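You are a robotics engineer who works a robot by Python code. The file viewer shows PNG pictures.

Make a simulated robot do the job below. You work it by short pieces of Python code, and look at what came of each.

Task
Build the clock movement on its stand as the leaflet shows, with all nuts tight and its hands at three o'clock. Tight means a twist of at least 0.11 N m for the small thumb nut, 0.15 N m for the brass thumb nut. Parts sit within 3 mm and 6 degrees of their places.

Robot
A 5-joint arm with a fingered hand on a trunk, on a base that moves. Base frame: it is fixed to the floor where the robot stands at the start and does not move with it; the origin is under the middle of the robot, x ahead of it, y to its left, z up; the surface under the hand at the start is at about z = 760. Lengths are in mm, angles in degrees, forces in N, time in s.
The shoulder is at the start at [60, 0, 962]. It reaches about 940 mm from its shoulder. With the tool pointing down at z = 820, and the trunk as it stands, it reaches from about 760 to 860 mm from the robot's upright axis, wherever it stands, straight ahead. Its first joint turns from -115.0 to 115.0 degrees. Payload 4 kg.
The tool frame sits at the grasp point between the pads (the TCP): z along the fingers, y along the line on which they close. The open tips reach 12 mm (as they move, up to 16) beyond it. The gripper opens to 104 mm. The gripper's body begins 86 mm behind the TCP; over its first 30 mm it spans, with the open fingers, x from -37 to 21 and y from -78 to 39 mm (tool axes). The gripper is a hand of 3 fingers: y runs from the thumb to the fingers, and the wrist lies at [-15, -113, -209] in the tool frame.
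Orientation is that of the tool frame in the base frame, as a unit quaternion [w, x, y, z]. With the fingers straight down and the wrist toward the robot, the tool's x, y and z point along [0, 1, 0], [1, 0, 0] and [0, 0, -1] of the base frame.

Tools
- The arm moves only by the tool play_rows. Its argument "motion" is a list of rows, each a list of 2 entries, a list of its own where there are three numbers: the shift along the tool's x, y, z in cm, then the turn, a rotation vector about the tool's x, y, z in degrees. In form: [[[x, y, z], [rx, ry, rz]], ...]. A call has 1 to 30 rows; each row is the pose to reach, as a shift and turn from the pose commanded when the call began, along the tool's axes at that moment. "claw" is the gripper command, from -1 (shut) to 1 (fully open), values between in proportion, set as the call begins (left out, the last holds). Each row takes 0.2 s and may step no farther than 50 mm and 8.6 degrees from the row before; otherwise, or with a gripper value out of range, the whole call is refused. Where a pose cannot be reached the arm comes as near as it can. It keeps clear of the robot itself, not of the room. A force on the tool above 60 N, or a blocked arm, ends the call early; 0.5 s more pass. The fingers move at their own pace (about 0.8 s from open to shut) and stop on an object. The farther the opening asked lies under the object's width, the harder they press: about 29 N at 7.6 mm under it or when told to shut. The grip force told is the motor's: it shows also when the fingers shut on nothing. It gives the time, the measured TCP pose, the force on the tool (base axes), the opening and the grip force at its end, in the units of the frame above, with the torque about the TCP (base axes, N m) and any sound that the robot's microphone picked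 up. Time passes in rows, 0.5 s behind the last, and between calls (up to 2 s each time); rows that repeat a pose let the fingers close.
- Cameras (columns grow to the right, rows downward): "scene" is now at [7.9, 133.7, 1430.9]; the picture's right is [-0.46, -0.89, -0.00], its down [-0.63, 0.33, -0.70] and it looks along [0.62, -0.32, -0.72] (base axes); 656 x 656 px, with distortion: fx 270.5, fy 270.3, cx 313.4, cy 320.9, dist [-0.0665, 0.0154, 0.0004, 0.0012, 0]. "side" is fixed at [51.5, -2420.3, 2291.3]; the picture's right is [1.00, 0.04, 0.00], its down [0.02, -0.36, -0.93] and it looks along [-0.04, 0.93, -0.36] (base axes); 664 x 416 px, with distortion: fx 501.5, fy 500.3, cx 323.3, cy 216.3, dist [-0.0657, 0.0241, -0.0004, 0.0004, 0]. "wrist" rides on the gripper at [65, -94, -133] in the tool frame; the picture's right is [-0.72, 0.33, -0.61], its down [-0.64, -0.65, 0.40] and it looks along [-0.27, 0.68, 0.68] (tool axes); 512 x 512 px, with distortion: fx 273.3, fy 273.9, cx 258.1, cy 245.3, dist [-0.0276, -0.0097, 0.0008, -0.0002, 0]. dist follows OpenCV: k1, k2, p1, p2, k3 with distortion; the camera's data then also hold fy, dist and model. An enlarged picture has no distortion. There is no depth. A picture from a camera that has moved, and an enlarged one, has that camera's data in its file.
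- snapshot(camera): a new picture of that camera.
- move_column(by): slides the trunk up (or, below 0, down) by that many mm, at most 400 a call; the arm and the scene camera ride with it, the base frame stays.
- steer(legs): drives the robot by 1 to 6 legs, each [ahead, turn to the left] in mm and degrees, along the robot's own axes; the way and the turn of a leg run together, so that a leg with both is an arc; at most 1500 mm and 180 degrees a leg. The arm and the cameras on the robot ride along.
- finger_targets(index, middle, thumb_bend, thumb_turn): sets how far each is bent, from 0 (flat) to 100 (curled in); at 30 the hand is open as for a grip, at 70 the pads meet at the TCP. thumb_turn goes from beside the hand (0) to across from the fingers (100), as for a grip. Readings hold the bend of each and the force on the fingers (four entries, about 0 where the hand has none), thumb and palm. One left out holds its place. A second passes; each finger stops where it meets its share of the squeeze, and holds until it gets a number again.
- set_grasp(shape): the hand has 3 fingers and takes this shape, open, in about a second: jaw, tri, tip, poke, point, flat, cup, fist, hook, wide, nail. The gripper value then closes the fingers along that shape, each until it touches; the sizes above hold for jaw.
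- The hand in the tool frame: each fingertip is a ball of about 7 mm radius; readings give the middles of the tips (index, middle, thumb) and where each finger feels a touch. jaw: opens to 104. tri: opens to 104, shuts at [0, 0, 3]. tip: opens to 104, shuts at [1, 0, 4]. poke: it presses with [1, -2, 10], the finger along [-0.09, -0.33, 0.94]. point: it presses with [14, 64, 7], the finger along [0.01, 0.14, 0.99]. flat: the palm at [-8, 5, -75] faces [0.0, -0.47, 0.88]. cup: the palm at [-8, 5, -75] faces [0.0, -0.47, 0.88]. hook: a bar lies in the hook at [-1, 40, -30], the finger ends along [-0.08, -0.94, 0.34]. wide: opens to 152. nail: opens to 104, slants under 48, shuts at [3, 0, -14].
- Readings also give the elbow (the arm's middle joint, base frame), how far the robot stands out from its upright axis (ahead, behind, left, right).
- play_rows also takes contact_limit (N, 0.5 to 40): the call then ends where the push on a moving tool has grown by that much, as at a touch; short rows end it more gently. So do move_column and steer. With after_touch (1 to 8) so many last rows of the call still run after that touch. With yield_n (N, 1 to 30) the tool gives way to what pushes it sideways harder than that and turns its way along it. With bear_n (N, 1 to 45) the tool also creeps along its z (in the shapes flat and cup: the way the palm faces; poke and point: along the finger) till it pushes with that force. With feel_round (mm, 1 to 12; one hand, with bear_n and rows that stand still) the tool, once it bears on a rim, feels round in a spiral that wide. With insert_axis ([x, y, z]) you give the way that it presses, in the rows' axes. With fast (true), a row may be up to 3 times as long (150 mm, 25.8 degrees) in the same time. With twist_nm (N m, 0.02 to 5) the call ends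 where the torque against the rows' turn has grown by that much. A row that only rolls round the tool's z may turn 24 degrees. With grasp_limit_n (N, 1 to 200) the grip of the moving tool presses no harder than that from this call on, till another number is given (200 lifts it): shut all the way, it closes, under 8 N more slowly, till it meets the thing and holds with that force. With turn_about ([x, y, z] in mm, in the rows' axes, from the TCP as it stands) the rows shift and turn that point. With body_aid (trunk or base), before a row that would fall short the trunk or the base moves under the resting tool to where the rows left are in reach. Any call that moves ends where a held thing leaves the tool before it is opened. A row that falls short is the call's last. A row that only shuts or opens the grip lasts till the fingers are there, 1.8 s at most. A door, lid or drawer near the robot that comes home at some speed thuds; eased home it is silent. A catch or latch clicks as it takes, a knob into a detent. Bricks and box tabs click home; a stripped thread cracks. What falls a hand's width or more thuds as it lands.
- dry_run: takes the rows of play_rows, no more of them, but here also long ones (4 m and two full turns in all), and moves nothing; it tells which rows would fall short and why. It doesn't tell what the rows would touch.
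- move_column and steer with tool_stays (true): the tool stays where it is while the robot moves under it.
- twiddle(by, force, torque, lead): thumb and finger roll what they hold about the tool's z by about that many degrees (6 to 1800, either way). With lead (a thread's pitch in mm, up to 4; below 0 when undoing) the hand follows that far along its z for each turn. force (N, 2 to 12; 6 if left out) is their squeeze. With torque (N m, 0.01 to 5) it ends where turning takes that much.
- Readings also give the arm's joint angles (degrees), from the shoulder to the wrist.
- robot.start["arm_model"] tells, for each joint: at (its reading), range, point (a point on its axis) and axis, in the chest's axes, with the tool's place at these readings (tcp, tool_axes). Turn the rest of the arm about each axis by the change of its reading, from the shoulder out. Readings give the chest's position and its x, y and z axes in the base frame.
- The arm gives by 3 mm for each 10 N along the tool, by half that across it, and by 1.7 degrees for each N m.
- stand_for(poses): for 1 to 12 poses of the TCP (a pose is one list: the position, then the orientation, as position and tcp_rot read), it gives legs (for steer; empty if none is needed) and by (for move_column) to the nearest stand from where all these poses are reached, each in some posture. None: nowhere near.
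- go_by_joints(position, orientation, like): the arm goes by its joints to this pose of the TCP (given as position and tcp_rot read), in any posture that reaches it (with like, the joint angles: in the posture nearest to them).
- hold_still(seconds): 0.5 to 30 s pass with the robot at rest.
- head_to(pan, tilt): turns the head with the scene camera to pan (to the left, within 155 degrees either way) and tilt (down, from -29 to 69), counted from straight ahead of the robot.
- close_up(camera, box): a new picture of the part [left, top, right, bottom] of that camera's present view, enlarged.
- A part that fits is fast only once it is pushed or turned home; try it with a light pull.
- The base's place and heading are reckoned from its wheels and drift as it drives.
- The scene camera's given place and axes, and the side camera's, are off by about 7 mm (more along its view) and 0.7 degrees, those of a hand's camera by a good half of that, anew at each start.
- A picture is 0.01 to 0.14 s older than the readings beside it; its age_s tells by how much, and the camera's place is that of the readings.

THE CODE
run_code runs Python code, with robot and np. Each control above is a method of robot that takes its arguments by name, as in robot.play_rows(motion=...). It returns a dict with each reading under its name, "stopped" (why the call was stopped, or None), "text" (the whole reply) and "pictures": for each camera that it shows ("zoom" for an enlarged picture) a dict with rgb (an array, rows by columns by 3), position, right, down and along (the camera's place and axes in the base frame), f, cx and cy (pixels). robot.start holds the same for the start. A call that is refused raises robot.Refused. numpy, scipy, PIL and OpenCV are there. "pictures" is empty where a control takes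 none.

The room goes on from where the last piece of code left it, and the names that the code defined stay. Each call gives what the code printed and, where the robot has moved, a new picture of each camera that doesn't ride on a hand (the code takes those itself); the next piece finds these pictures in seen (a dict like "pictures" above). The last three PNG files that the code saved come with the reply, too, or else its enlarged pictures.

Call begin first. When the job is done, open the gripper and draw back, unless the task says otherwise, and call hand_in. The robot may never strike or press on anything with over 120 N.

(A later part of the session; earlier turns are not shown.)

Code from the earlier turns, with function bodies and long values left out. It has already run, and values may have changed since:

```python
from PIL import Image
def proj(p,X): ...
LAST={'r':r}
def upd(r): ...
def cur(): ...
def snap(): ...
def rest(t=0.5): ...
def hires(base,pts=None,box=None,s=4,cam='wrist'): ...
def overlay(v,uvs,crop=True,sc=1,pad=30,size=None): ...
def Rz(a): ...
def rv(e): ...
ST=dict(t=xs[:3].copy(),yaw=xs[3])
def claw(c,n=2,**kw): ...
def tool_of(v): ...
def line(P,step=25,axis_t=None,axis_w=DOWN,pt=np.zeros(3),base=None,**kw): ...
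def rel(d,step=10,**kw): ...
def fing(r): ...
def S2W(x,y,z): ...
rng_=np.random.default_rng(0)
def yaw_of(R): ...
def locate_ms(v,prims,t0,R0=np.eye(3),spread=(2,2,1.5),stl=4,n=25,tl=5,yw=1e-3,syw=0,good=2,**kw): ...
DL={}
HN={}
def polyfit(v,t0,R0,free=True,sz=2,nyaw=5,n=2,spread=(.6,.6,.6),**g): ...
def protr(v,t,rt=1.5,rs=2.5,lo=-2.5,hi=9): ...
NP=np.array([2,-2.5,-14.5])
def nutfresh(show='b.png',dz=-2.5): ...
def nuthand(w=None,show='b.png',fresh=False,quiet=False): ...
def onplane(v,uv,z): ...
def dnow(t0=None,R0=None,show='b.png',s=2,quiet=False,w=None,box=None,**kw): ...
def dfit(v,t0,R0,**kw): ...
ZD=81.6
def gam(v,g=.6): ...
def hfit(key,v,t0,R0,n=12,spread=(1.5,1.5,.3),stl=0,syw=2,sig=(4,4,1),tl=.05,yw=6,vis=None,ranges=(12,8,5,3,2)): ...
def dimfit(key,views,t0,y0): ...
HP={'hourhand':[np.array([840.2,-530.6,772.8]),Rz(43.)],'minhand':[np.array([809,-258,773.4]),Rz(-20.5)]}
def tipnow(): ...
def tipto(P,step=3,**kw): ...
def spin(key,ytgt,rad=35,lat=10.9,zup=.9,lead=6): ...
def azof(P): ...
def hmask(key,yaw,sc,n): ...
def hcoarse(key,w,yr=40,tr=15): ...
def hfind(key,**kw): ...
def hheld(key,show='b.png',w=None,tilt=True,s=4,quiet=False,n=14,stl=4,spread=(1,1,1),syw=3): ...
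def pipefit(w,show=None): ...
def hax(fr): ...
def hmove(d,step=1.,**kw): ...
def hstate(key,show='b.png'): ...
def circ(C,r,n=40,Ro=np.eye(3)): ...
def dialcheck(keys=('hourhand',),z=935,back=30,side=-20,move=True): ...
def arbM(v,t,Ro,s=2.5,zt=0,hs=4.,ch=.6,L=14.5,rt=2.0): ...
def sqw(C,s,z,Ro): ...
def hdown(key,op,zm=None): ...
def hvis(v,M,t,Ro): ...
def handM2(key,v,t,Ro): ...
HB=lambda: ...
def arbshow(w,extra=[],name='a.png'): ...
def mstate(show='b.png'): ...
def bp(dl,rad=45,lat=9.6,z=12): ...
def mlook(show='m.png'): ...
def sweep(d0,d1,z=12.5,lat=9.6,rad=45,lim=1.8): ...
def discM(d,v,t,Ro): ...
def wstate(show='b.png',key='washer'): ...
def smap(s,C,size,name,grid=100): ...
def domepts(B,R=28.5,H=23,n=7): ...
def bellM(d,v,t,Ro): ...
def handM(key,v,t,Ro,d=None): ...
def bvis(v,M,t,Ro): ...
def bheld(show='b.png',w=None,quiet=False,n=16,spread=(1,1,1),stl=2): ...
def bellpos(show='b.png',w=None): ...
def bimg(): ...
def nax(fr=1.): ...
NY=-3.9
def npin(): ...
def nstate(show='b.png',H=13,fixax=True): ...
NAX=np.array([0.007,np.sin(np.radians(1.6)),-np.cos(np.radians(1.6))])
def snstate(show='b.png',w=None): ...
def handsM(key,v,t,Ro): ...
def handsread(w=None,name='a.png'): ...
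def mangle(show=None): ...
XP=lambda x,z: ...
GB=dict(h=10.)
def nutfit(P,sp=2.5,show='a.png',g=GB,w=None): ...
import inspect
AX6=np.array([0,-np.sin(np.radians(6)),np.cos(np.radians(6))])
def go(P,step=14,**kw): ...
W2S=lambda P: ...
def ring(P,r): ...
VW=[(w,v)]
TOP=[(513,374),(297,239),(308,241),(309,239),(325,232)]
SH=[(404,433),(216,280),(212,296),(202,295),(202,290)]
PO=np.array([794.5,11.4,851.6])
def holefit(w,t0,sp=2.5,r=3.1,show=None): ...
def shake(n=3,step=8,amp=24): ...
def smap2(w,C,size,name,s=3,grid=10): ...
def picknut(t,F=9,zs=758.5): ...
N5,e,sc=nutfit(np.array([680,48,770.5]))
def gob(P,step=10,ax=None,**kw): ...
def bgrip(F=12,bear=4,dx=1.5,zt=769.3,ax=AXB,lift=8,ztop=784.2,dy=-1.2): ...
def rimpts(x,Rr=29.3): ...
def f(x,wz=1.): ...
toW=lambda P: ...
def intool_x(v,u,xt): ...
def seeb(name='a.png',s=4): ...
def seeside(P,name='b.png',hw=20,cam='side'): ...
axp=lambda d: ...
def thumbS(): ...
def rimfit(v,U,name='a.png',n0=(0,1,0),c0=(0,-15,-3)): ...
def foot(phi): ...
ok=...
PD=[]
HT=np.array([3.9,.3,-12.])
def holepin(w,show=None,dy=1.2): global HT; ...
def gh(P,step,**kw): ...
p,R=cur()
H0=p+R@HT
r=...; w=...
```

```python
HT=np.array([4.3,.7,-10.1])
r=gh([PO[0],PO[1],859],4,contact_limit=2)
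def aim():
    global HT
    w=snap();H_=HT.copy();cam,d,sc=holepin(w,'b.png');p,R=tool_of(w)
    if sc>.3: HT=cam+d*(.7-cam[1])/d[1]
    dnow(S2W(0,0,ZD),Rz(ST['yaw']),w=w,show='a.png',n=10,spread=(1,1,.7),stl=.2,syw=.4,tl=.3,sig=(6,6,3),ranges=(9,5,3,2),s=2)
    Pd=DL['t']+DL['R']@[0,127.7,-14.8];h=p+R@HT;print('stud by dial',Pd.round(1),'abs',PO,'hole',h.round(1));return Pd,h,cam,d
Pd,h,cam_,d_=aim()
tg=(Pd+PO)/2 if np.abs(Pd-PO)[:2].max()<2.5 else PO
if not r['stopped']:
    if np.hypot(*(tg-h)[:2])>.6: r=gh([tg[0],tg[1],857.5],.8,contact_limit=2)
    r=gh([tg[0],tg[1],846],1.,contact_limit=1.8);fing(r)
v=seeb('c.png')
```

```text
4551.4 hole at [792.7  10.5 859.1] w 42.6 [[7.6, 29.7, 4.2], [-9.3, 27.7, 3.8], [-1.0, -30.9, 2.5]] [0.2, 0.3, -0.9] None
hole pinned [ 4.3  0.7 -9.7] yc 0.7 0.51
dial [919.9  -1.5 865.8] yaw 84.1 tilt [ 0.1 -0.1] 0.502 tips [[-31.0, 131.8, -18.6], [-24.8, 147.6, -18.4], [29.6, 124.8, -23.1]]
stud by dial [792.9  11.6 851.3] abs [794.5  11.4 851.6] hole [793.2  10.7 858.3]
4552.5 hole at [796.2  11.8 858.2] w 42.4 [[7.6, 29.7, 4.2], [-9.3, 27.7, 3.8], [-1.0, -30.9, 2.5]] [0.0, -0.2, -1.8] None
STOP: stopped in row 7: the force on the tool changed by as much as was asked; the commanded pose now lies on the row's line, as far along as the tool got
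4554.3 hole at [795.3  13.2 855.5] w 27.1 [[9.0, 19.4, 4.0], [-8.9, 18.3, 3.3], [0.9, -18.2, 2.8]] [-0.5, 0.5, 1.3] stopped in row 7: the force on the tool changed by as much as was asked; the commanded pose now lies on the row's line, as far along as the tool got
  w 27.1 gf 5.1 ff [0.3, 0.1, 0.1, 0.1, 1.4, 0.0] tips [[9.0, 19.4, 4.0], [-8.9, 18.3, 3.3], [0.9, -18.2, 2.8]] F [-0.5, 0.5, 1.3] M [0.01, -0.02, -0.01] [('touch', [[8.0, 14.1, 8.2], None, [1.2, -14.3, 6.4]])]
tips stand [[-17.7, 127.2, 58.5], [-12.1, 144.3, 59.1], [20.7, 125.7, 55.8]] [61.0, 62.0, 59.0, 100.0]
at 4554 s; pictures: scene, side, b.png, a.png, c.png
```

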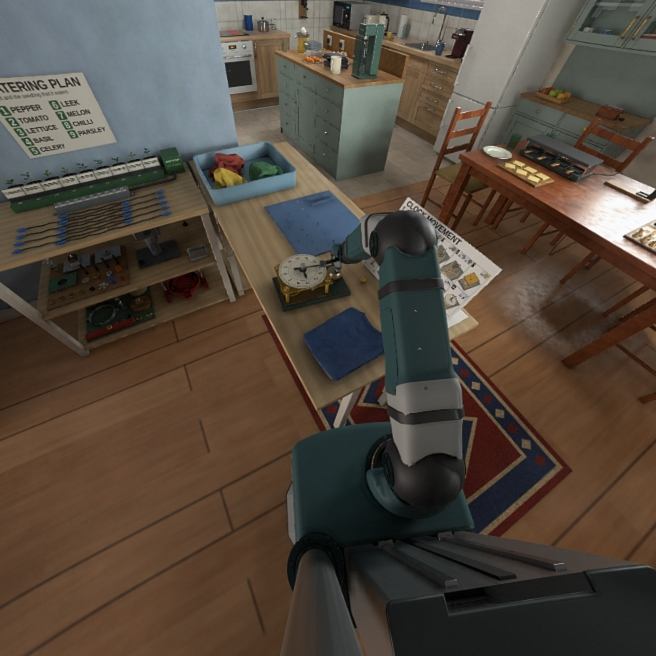

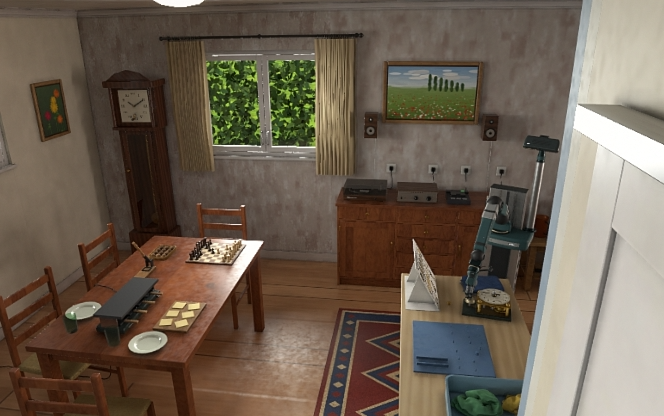

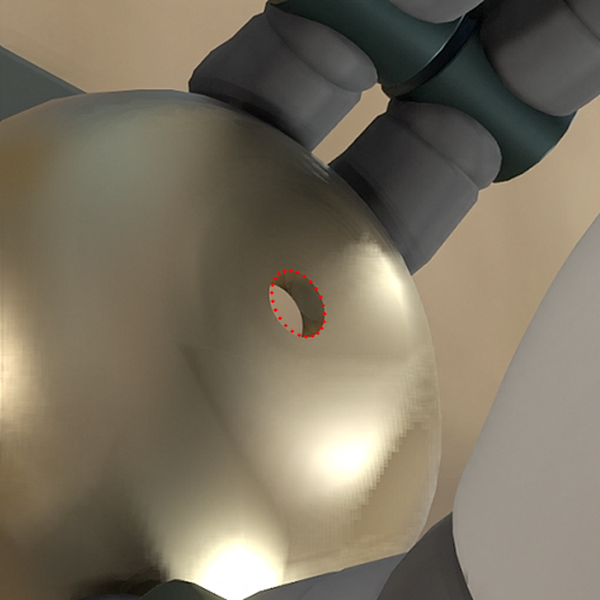

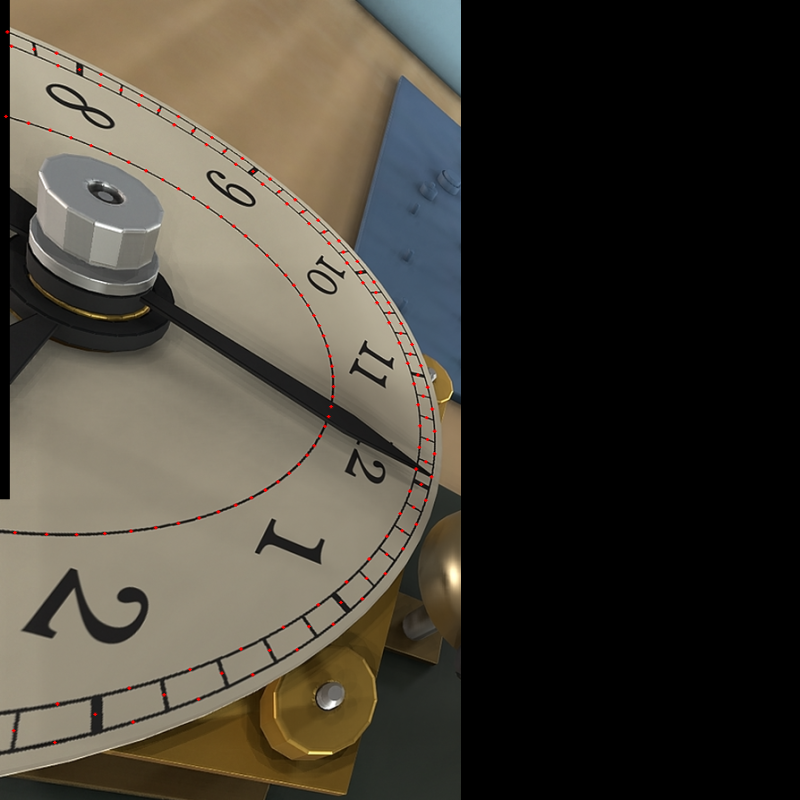

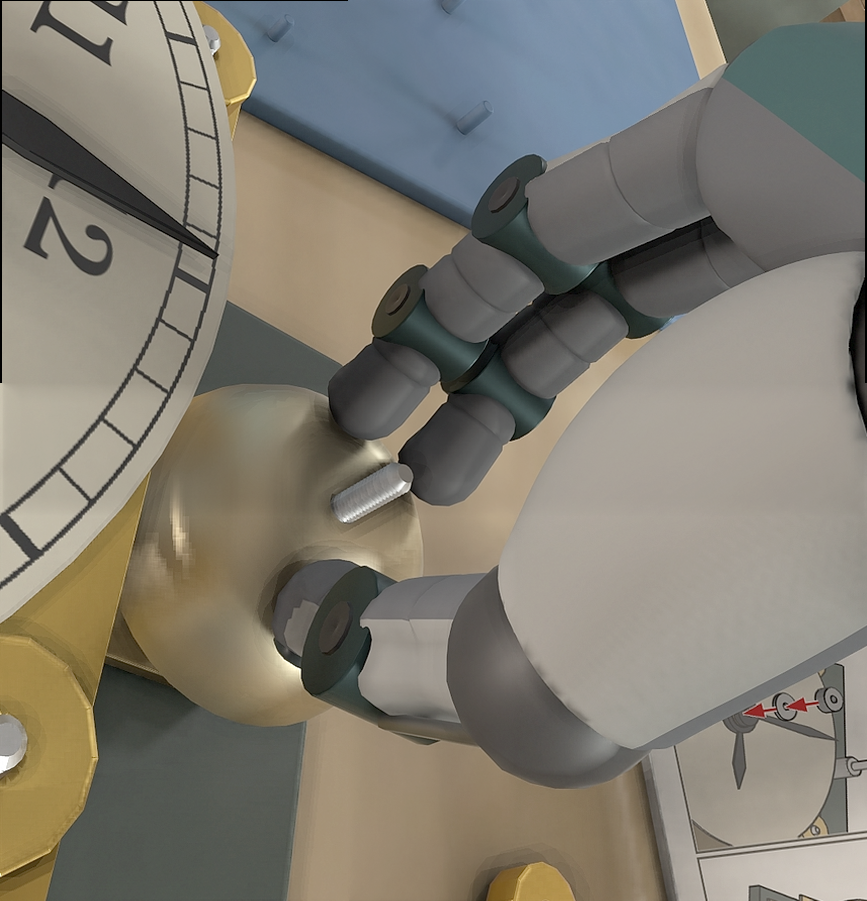

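```python
r=claw(45/52-1,3);fing(r)
r=line([PO[0],PO[1],872],axis_t=axp(3),step=6,contact_limit=3)
r=claw(70/52-1,3,grasp_limit_n=200)
w=snap();p,R=tool_of(w)
HP['bell']=[np.array([794.3,11.5,837.]),np.eye(3)]
v=gam(hires(w,[HP['bell'][0]+[a_,b,c] for a_ in(-34,34) for b in(-34,34) for c in(-26,18)],s=5),.7)
t,Ro,info=hfit('bell',v,HP['bell'][0],np.eye(3),n=14,spread=(.7,.7,1),stl=2,syw=0,yw=.01,sig=(.7,.7,3),tl=6,vis=bvis)
print(t.round(1),np.degrees(np.arcsin(Ro[:2,2])).round(1),info['score'])
Image.fromarray(overlay(v,[info['uv'],proj(v,ring([794.3,11.5,851.5],1.5))],crop=False)).save('a.png')
seeside(np.array([794,11,830.]),'b.png',hw=14);seeside(np.array([794,11,830.]),'c.png',hw=22,cam='scene')
```

```text
w 44.9 gf 0.1 ff [0.1, 0.0, 0.0, 0.0, 0.0, 0.1] tips [[9.0, 28.5, 4.1], [-9.3, 28.9, 3.8], [-0.1, -30.6, 3.2]] F [-0.3, -0.4, 0.4] M [0.01, -0.01, 0.0] []
[795.2  12.1 840.5] [-0.2  0.8] 0.399
at 4559 s; pictures: scene, side, a.png, b.png, c.png
```

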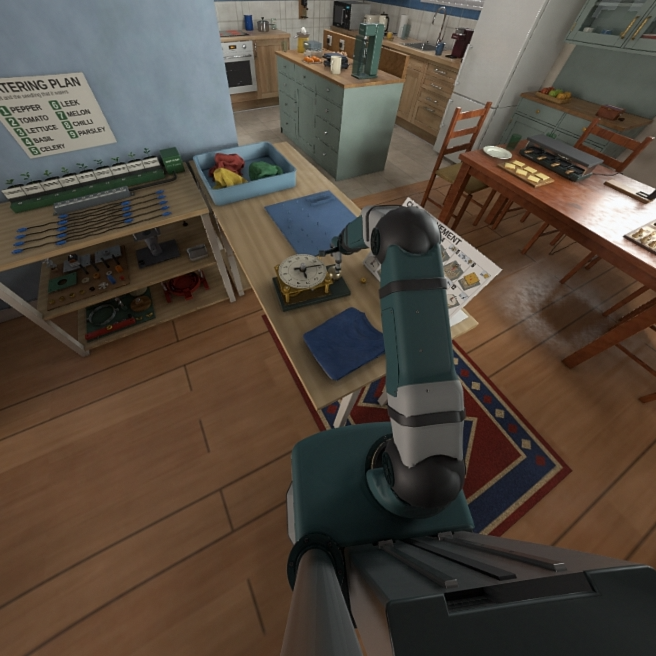

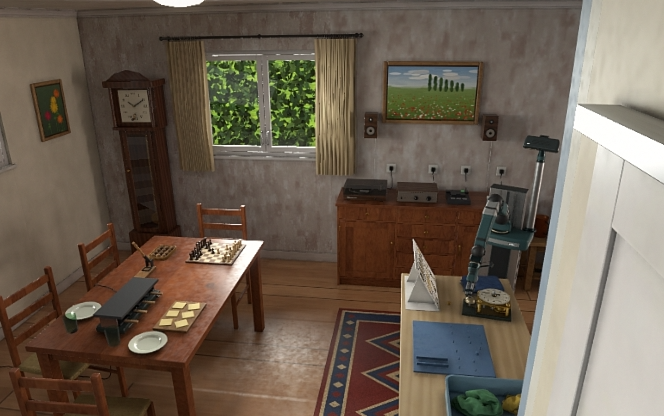

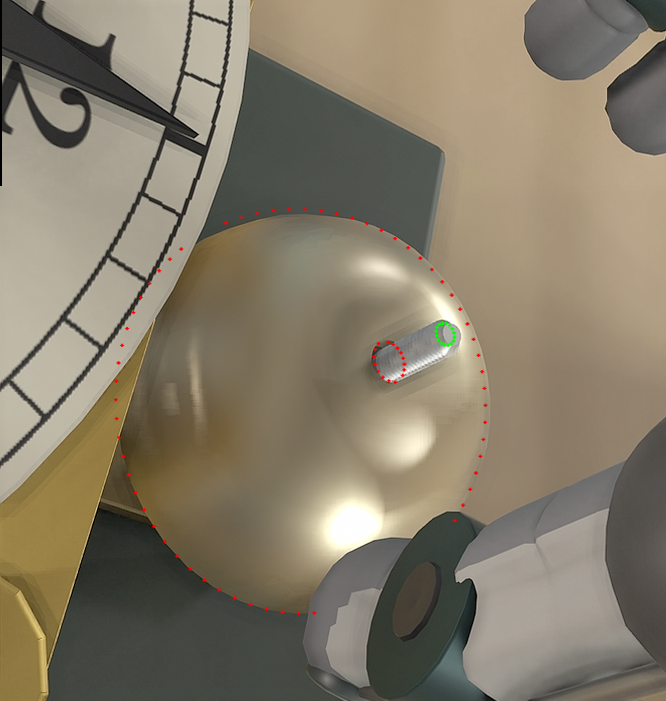

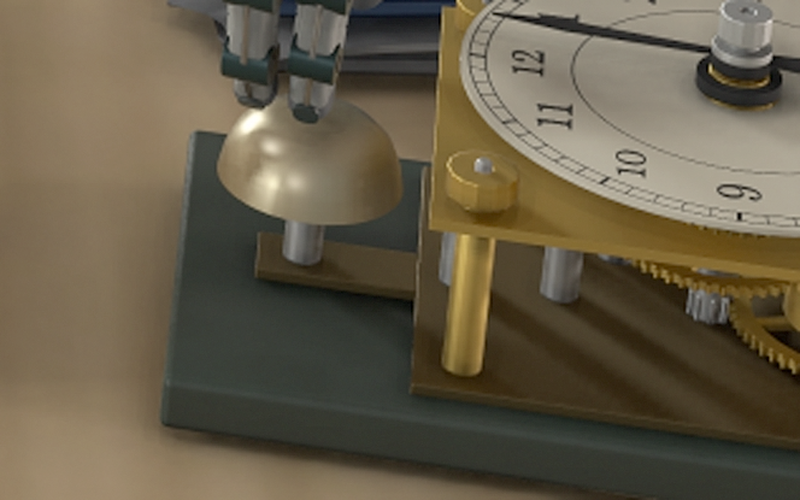

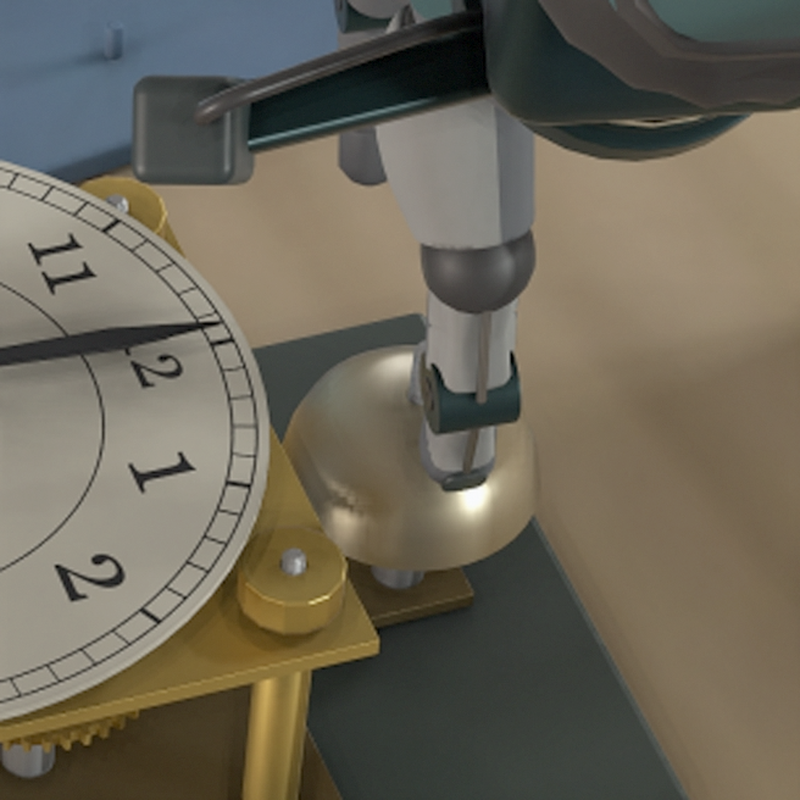

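```python
A=onplane(v,np.array([449.,334.]),851.6);zs=np.linspace(830,845,151);uv=proj(v,np.c_[np.full(151,A[0]),np.full(151,A[1]),zs]);i=np.linalg.norm(uv-[388,361],axis=1).argmin();print('stud',A.round(1),'bell top z',zs[i],'out',851.6-zs[i],np.linalg.norm(uv[i]-[388,361]))
line([PO[0]-10,PO[1],905],step=10,axis_t=axp(0))
line([690,50,890],step=20)
r=upd(robot.set_grasp(shape='nail'));r=claw(33/52-1,3,grasp_limit_n=200)
line(N5+[0,0,50],pt=NP,step=15);line(N5+[0,0,22],pt=NP,step=10,contact_limit=3)
t,e,sc=nutfit(N5);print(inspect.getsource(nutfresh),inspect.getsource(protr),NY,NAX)
```

```text
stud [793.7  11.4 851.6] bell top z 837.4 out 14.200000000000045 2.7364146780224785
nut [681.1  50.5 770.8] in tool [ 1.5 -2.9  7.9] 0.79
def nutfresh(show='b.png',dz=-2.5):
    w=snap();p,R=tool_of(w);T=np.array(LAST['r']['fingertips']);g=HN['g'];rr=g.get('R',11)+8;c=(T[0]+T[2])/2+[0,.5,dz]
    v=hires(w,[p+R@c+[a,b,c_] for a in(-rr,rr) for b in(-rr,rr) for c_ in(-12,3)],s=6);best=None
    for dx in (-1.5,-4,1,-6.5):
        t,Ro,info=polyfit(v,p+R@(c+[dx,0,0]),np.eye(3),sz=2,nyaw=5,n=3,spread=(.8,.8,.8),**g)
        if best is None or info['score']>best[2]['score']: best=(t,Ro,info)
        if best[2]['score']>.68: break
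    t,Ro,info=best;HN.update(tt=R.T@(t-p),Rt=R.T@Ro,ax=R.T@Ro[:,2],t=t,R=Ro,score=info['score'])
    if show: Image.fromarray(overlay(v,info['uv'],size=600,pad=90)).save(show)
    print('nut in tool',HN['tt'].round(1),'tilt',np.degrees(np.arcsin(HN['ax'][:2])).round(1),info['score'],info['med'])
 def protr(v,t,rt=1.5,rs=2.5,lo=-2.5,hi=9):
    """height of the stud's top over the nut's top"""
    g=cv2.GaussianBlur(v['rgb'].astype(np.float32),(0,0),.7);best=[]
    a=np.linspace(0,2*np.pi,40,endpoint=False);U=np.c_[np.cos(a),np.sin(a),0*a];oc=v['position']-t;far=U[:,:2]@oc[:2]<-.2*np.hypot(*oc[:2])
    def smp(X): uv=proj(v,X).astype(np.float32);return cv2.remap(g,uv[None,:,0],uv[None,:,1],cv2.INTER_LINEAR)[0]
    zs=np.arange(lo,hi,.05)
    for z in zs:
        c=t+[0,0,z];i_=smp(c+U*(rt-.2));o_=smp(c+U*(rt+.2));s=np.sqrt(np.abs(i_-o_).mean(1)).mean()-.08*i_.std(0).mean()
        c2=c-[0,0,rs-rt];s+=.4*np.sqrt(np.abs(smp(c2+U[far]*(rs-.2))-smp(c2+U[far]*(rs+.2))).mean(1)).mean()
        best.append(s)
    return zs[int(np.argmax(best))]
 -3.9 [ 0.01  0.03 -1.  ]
at 4568 s; pictures: scene, side, a.png
```

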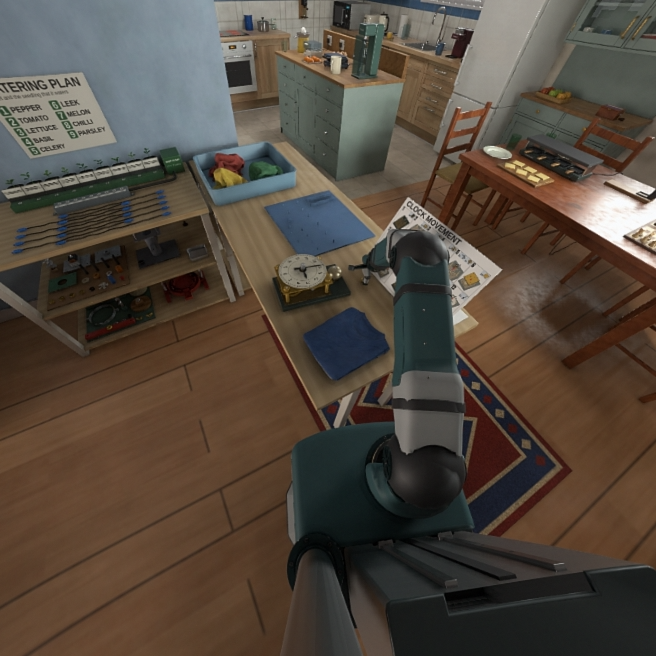

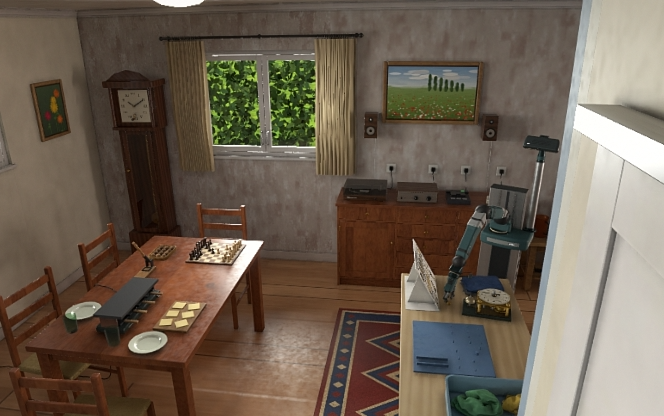

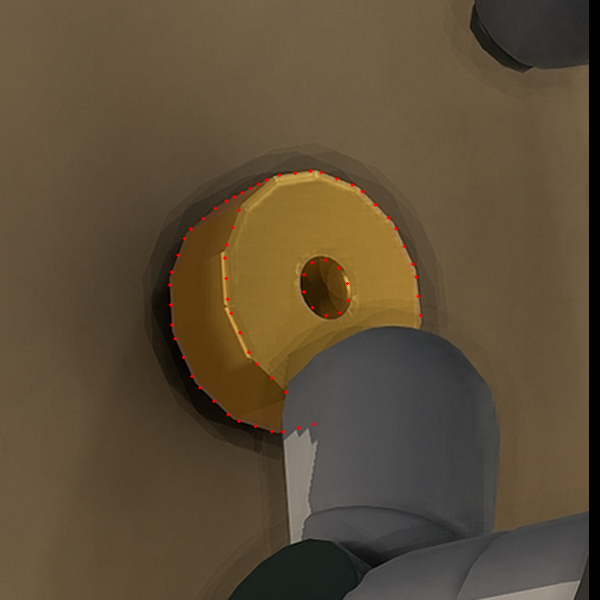

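```python
line(t+[0,0,8],pt=NP,step=6,contact_limit=3)
t,e,sc=nutfit(t,1,'a.png');p,R=cur();NPK=np.array([2.6,-2.5,-14.5]);e=t-(p+R@NPK);print('  offset',e.round(1),sc)
P=p+R@NPK+[e[0],e[1],0];line([P[0],P[1],t[2]+2],pt=NPK,step=3,contact_limit=3)
r=line([P[0],P[1],762],pt=NPK,step=1.2,contact_limit=2);p,R=cur();print('  touch at NP z %.1f'%(p+R@NPK)[2],r.get('touch'))
t,e,sc=nutfit(t,1,None)
r=claw(-1,6,grasp_limit_n=5,bear_n=1.5);fing(r);r=claw(-1,3,grasp_limit_n=9);fing(r)
r=rel([0,0,12],step=3);fing(r);HN['g']=GB;nuthand(fresh=True)
```

```text
nut [681.4  51.3 770.8] in tool [ 1.6 -2.1 -6.3] 0.81
  offset [-0.9  0.6 -8.2] 0.81
STOP: stopped in row 7: the force on the tool changed by as much as was asked; the commanded pose now lies on the row's line, as far along as the tool got
  touch at NP z 769.0 [[4.9, 19.9, -6.3], None, None]
nut [681.1  50.9 771.7] in tool [  2.2  -1.9 -17.6] 0.78
  w 15.1 gf 4.9 ff [7.2, 0.0, 0.0, 0.0, 5.4, 0.0] tips [[3.4, 13.7, -14.8], [-8.6, -3.0, -57.2], [1.9, -17.2, -14.8]] F [0.0, -0.1, 2.3] M [-0.08, -0.02, 0.03] [('touch', [[4.1, 9.7, -11.7], None, [4.1, -11.2, -14.7]])]
  w 15.4 gf 5.5 ff [7.2, 0.0, 0.0, 0.0, 5.2, 0.1] tips [[3.4, 13.7, -14.8], [-8.6, -3.0, -57.2], [1.9, -17.2, -14.8]] F [-0.3, 0.7, 1.4] M [0.0, 0.01, -0.02] [('touch', [[4.3, 10.6, -11.5], None, [3.8, -12.3, -15.1]])]
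  w 16.0 gf 3.6 ff [4.8, 0.1, 0.0, 0.0, 4.6, 0.1] tips [[3.4, 13.7, -14.8], [-9.5, -2.9, -56.2], [1.9, -17.2, -14.8]] F [0.5, -0.3, 0.1] M [-0.03, 0.0, -0.01] [('touch', [[4.1, 8.6, -13.8], None, [3.6, -11.7, -15.4]])]
nut in tool [  3.6  -1.3 -18.1] tilt [0.3 0.1] 0.69 0.11
nut in tool [  3.6  -1.2 -18.1] tilt [0.3 0.1] world tilt [ 0.3 -0.1] 0.7 0.13 tips [  3.4  13.7 -14.8] [  1.9 -17.2 -14.8]
at 4577 s; pictures: scene, side, a.png, b.png
```

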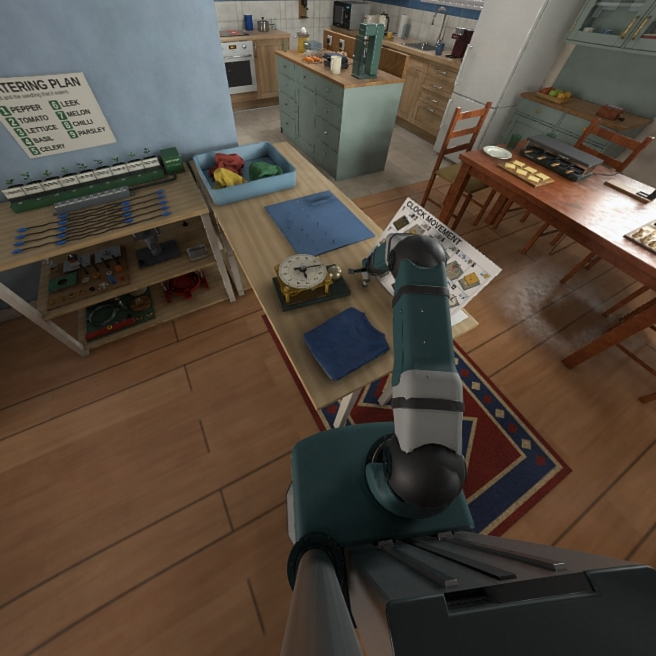

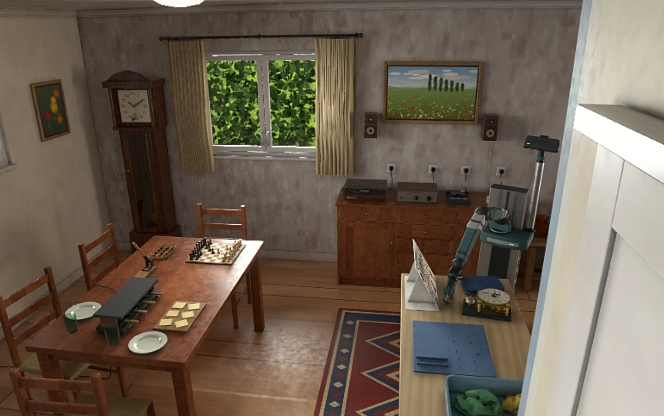

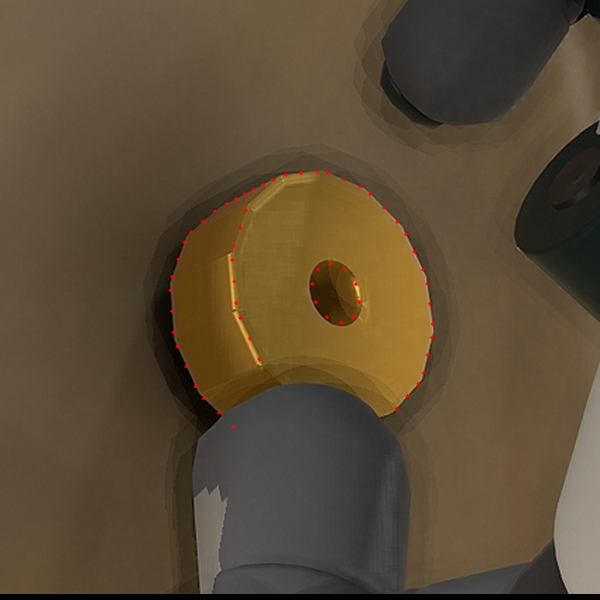

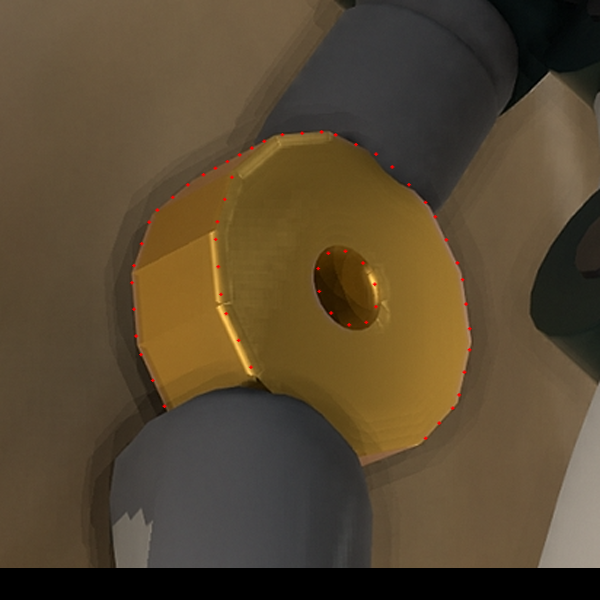

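```python
r=claw(-1,3,grasp_limit_n=10);fing(r);nuthand(show=None)
NB=lambda: HN['tt']+np.array([0,0,12.5])
p,R=cur();P=p+R@NB()
r=line([P[0],P[1],875],pt=NB(),step=12);print(r['grip_width'],r['stopped'])
r=line([PO[0],PO[1],875],pt=NB(),step=12);fing(r)
r=line([PO[0],PO[1],864],pt=NB(),step=3,contact_limit=2)
w=snap();nuthand(w=w,show='b.png')
def studfit(w,show='a.png'):
    v=gam(hires(w,[PO+[a_,b,c] for a_ in(-8,8) for b in(-8,8) for c in(-15,4)],s=6),.8)
    pr=[('circ',0,0,0,1.5,10),('cyl',0,0,2.45,-12.5,-2,7),('near',0,0,-14.2,2.85,7,70),('far',0,0,-1.1,2.4,5,70)]
    t,Ro,info=locate_ms(v,pr,PO,n=40,stl=0,tl=.05,spread=(1.2,1.2,.1),sig=(4,4,.15),ranges=(10,6,4,2))
    if show: Image.fromarray(overlay(v,info['uv'],size=700,crop=False)).save(show)
    return t,info['score']
S_,sc=studfit(w);p,R=tool_of(w);print('stud',S_.round(2),sc,'nut bottom',(HN['t']-HN['R'][:,2]*12.5).round(2))
```

```text
w 16.0 gf 4.1 ff [4.7, 0.0, 0.0, 0.0, 4.7, 0.0] tips [[3.4, 13.7, -14.8], [-9.5, -2.9, -56.2], [1.9, -17.2, -14.8]] F [-0.5, -0.2, 0.1] M [0.0, 0.01, 0.0] [('touch', [[3.4, 8.7, -14.0], None, [4.0, -11.7, -14.5]])]
nut in tool [  3.6  -1.2 -18.1] tilt [0.4 0.2] world tilt [ 0.3 -0.3] 0.7 0.12 tips [  3.4  13.7 -14.8] [  1.9 -17.2 -14.8]
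16.0 None
  w 16.0 gf 4.0 ff [4.7, 0.0, 0.1, 0.0, 4.5, 0.1] tips [[3.4, 13.7, -14.8], [-9.5, -2.9, -56.2], [1.9, -17.2, -14.8]] F [0.3, -0.4, -0.6] M [-0.03, 0.04, 0.02] [('touch', [[4.2, 9.1, -14.9], None, [4.4, -11.4, -15.6]])]
nut in tool [  3.6  -1.2 -18.1] tilt [0.3 0.3] world tilt [ 0.5 -0.7] 0.74 0.2 tips [  3.4  13.7 -14.8] [  1.9 -17.2 -14.8]
stud [793.26  11.1  851.62] 0.67 nut bottom [792.56  10.28 865.08]
at 4584 s; pictures: scene, side, b.png, a.png
```

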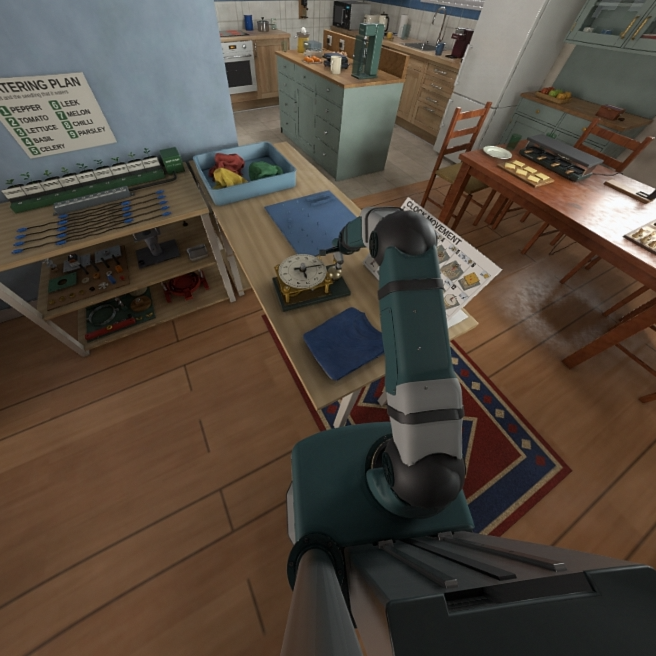

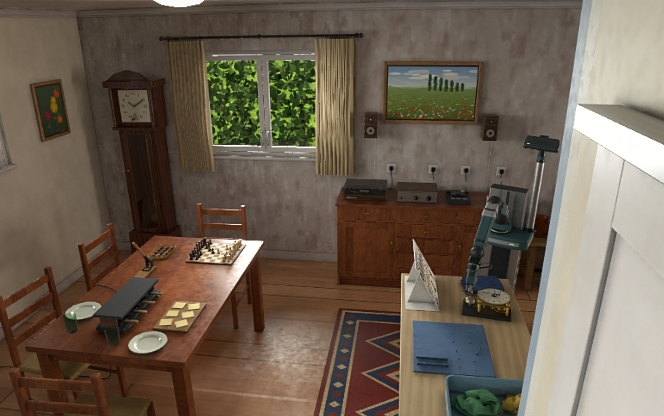

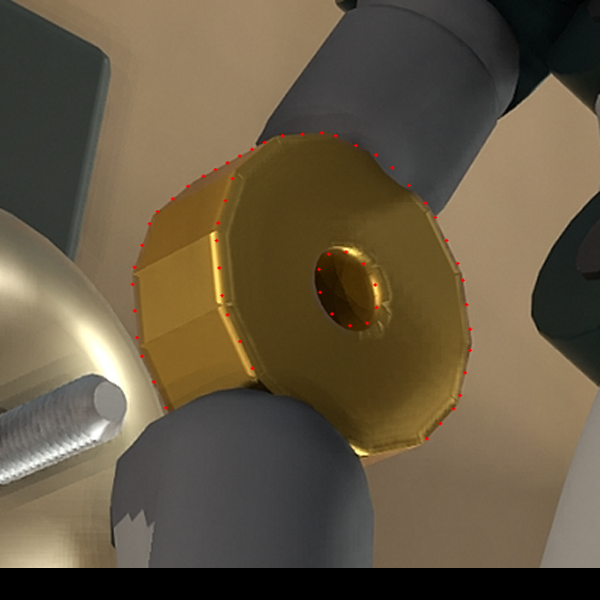

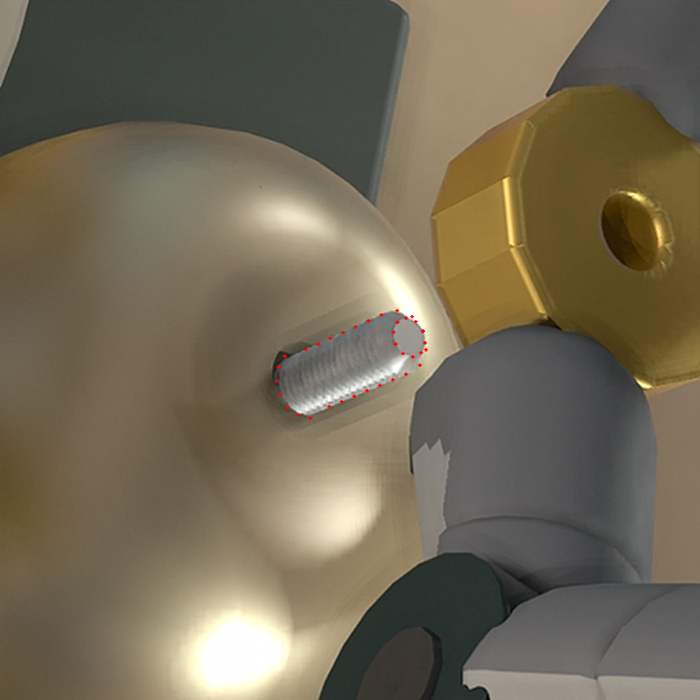

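```python
SG=np.array([793.5,11.2]);nb=NB()
def nerr():
    p,R=cur();P=p+R@nb;return P,SG-P[:2]
for z in (858,854.5):
    P,e=nerr();r=line([*(P[:2]+.6*e),z],pt=nb,step=1.2,contact_limit=1.8);r=rest(.5);P,e=nerr();print(P.round(1),e.round(1))
for k in range(3):
    if np.hypot(*e)<.8: break
    r=line([*(P[:2]+.5*e),854.5],pt=nb,step=.5,contact_limit=1.8);r=rest(.5);P,e=nerr();print(P.round(1),e.round(1))
r=line([*(P[:2]+.4*e),838],pt=nb,step=.8,contact_limit=1.8);fing(r);P,e=nerr();print(P.round(1),e.round(1))
nuthand()
```

```text
[794.8  11.6 860.2] [-1.3 -0.4]
[793.6  11.2 853.6] [-0.1 -0. ]
STOP: stopped in row 6: the force on the tool changed by as much as was asked; the commanded pose now lies on the row's line, as far along as the tool got
  w 9.5 gf 5.3 ff [3.2, 0.0, 0.0, 0.1, 3.9, 0.0] tips [[3.0, 9.3, -13.3], [-9.5, -2.9, -56.2], [1.8, -14.3, -15.3]] F [-0.4, 1.5, 1.0] M [0.0, -0.01, 0.0] [('touch', [[4.6, 6.8, -10.1], None, [4.6, -10.9, -12.1]])]
[792.6  11.9 849.6] [ 0.9 -0.7]
nut in tool [  4.1  -2.5 -18.7] tilt [-14.2   1.8] world tilt [-13.9   3. ] 0.09 0.1 tips [  3.    9.3 -13.3] [  1.8 -14.3 -15.3]
at 4589 s; pictures: scene, side, b.png
```

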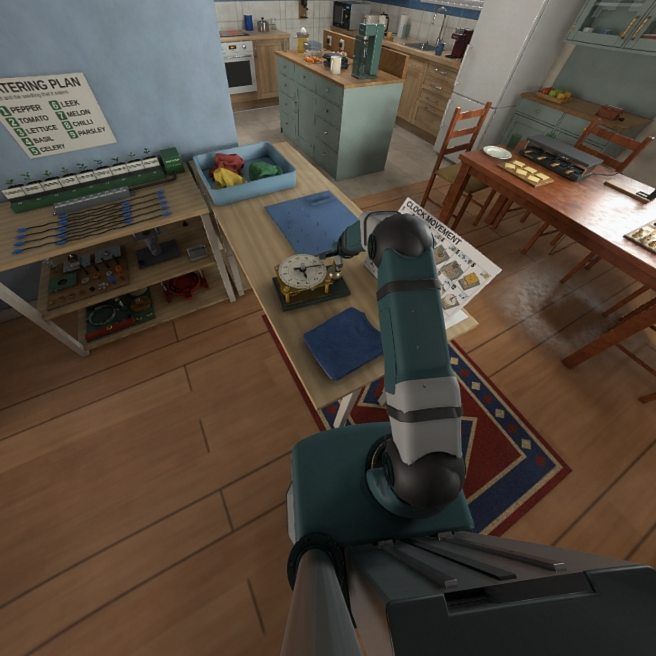

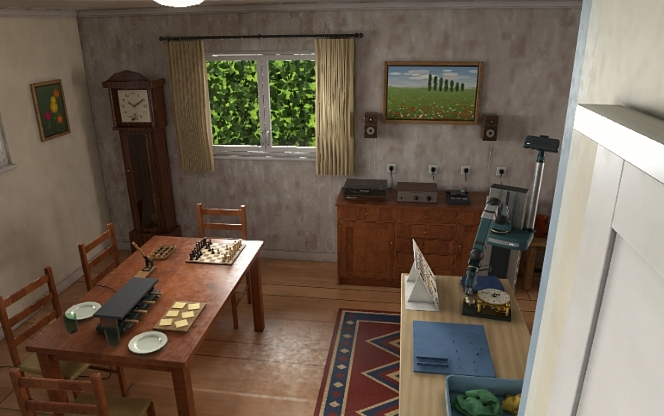

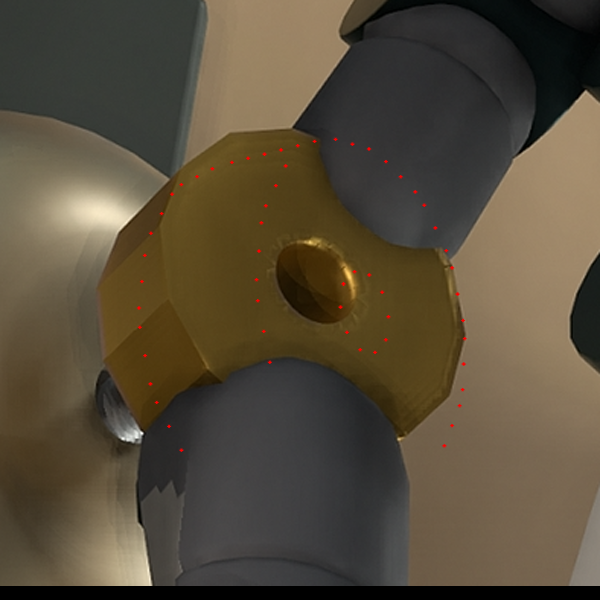

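```python
w=snap();p,R=tool_of(w);v=gam(hires(w,[np.array([793.5,11.2,855])+[a_,b,c] for a_ in(-18,18) for b in(-18,18) for c in(-20,10)],s=6),.75);VN=v
res=[]
for k in range(14):
    R0=rv(rng_.normal(size=3)*[12,12,0]*(k>0));t0=np.array([794,11.5,858.])+rng_.normal(size=3)*[1.5,1.5,2]
    try:
        t,Ro,info=polyfit(v,t0,R0,sz=3,nyaw=4,n=3,spread=(1,1,1),**GB);res.append((info['score'],t,Ro,info))
    except Exception as ex: pass
res.sort(key=lambda c:-c[0])
for c in res[:5]: print(c[0],c[1].round(1),np.degrees(np.arcsin(c[2][:2,2])).round(1),'bottom',(c[1]-12.5*c[2][:,2]).round(1))
Image.fromarray(overlay(v,[res[0][3]['uv'],proj(v,ring([793.5,11.2,837.4],2.9))],size=900,crop=False)).save('a.png')
Image.fromarray(v['rgb']).resize((900,int(900*v['rgb'].shape[0]/v['rgb'].shape[1])),Image.LANCZOS).save('c.png')
seeside(np.array([794,11,850.]),'b.png',hw=10)
```

```text
0.65 [796.5  10.3 860.2] [ 9.9 -5.9] bottom [794.3  11.5 848. ]
0.59 [796.5  10.3 860.2] [ 9.8 -5.9] bottom [794.3  11.5 848. ]
0.54 [796.2   9.9 860.3] [ 7.5 -8.1] bottom [794.5  11.7 848. ]
0.43 [795.7   9.8 859.2] [10.2 -5. ] bottom [793.5  10.8 847. ]
0.37 [796.3  10.6 860.6] [6.9 1.2] bottom [794.8  10.3 848.2]
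at 4589 s; pictures: a.png, c.png, b.png
```

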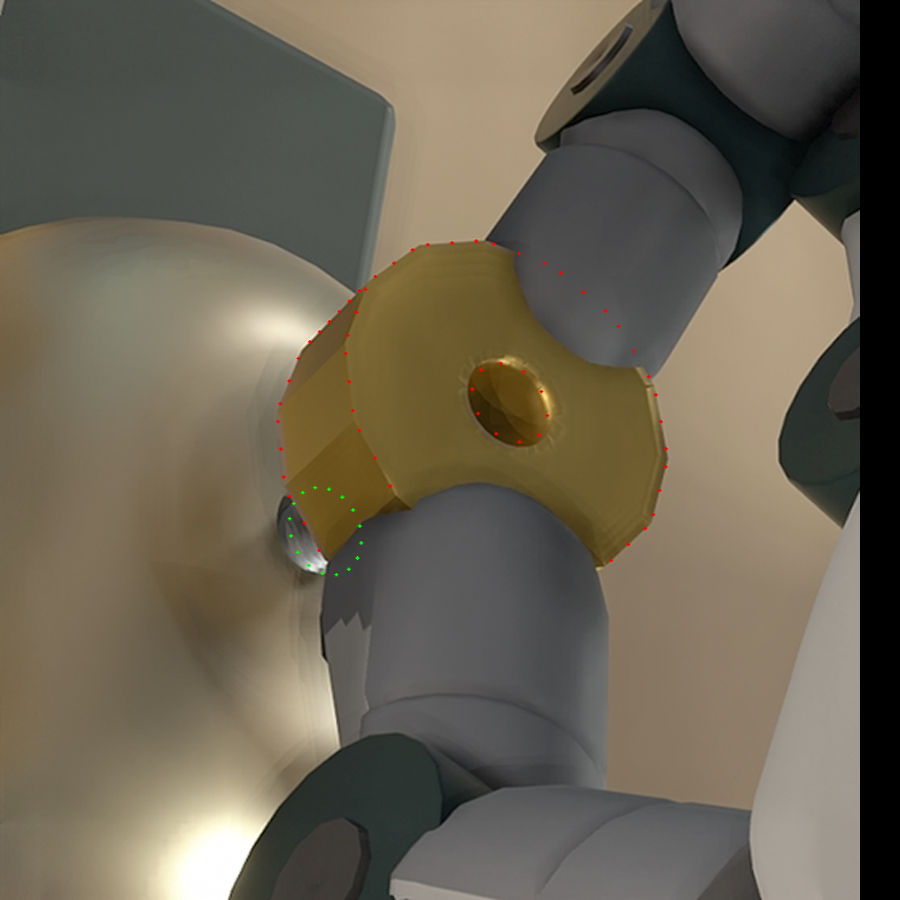

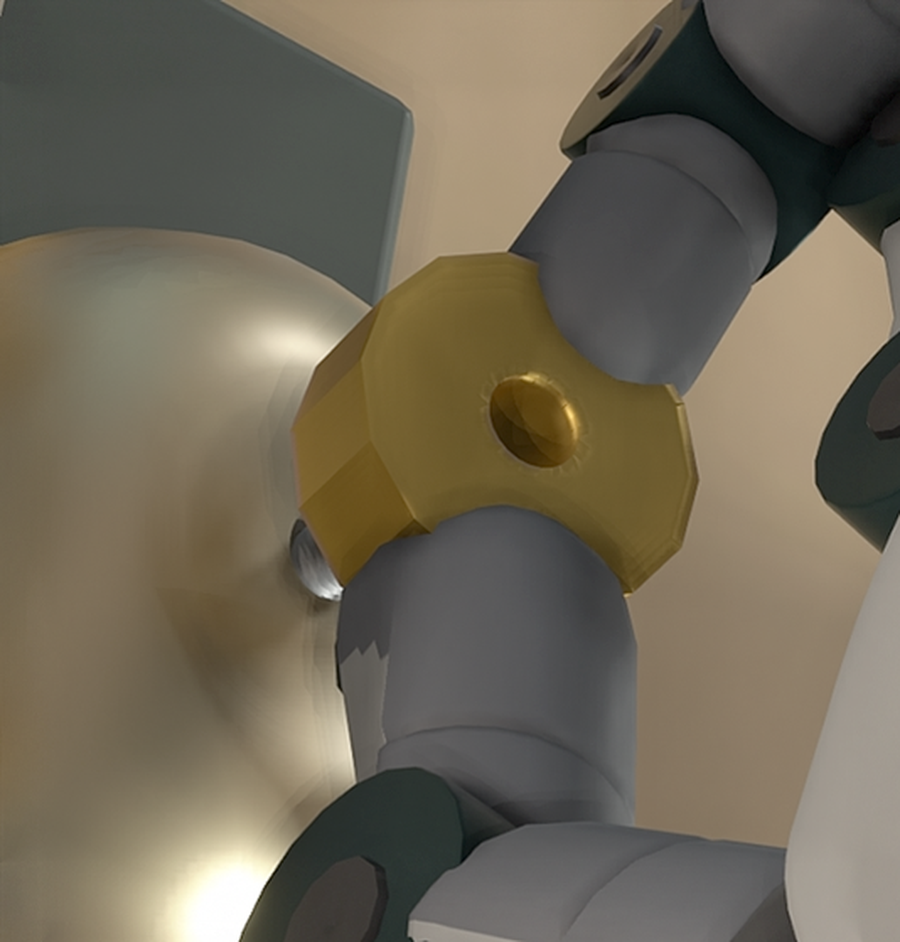

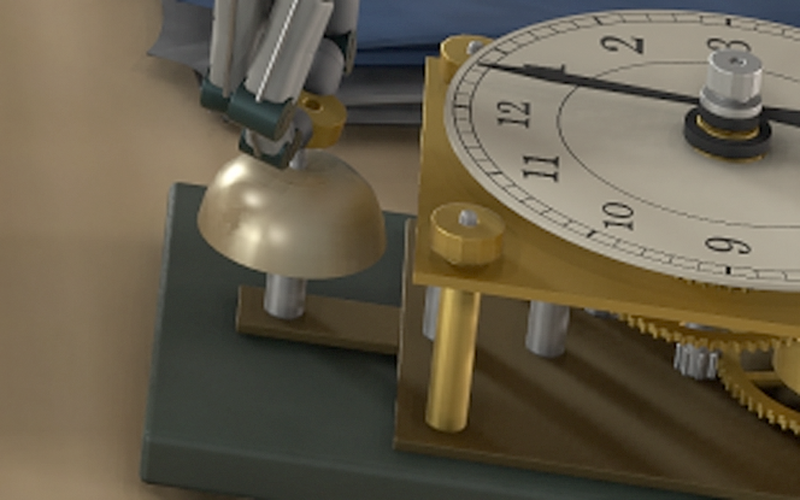

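```python
r=claw(22/52-1,4);fing(r)
def nutfree(t0,name='a.png',n=6):
    w=snap();p,R=tool_of(w);v=gam(hires(w,[np.array([793.5,11.2,853])+[a_,b,c] for a_ in(-16,16) for b in(-16,16) for c in(-16,9)],s=6),.75);res=[]
    for k in range(n):
        R0=rv(rng_.normal(size=3)*[6,6,0]*(k>0));t1=np.array(t0,float)+rng_.normal(size=3)*[.8,.8,3]*(k>0)
        try: t,Ro,info=polyfit(v,t1,R0,sz=3,nyaw=4,n=3,spread=(1,1,1),**GB);res.append((info['score'],t,Ro,info))
        except Exception as ex: pass
        if res and max(c[0] for c in res)>.7: break
    res.sort(key=lambda c:-c[0])
    for c in res[:2]: print(c[0],c[1].round(1),np.degrees(np.arcsin(c[2][:2,2])).round(1),'bottom',(c[1]-12.5*c[2][:,2]).round(1),'in tool',(R.T@(c[1]-p)).round(1))
    Image.fromarray(overlay(v,[res[0][3]['uv']],size=800,crop=False)).save(name);return res[0]
c=nutfree([794,11.3,855]);seeside(np.array([794,11,850.]),'b.png',hw=10)
```

```text
w 22.0 gf 0.0 ff [0.1, 0.0, 0.0, 0.0, 0.1, 0.0] tips [[2.3, 18.9, -13.0], [-9.0, -3.7, -47.6], [1.4, -18.8, -14.6]] F [0.2, -0.1, 0.3] M [0.01, 0.01, 0.03] []
0.75 [793.6  11.2 850.4] [1.6 1.7] bottom [793.3  10.9 837.9] in tool [ 4.  -1.7 -7.1]
0.62 [795.3  12.7 853.4] [-1.9 -0.8] bottom [795.7  12.9 840.9] in tool [  5.   -3.7 -10.1]
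at 4591 s; pictures: scene, side, a.png, b.png
```

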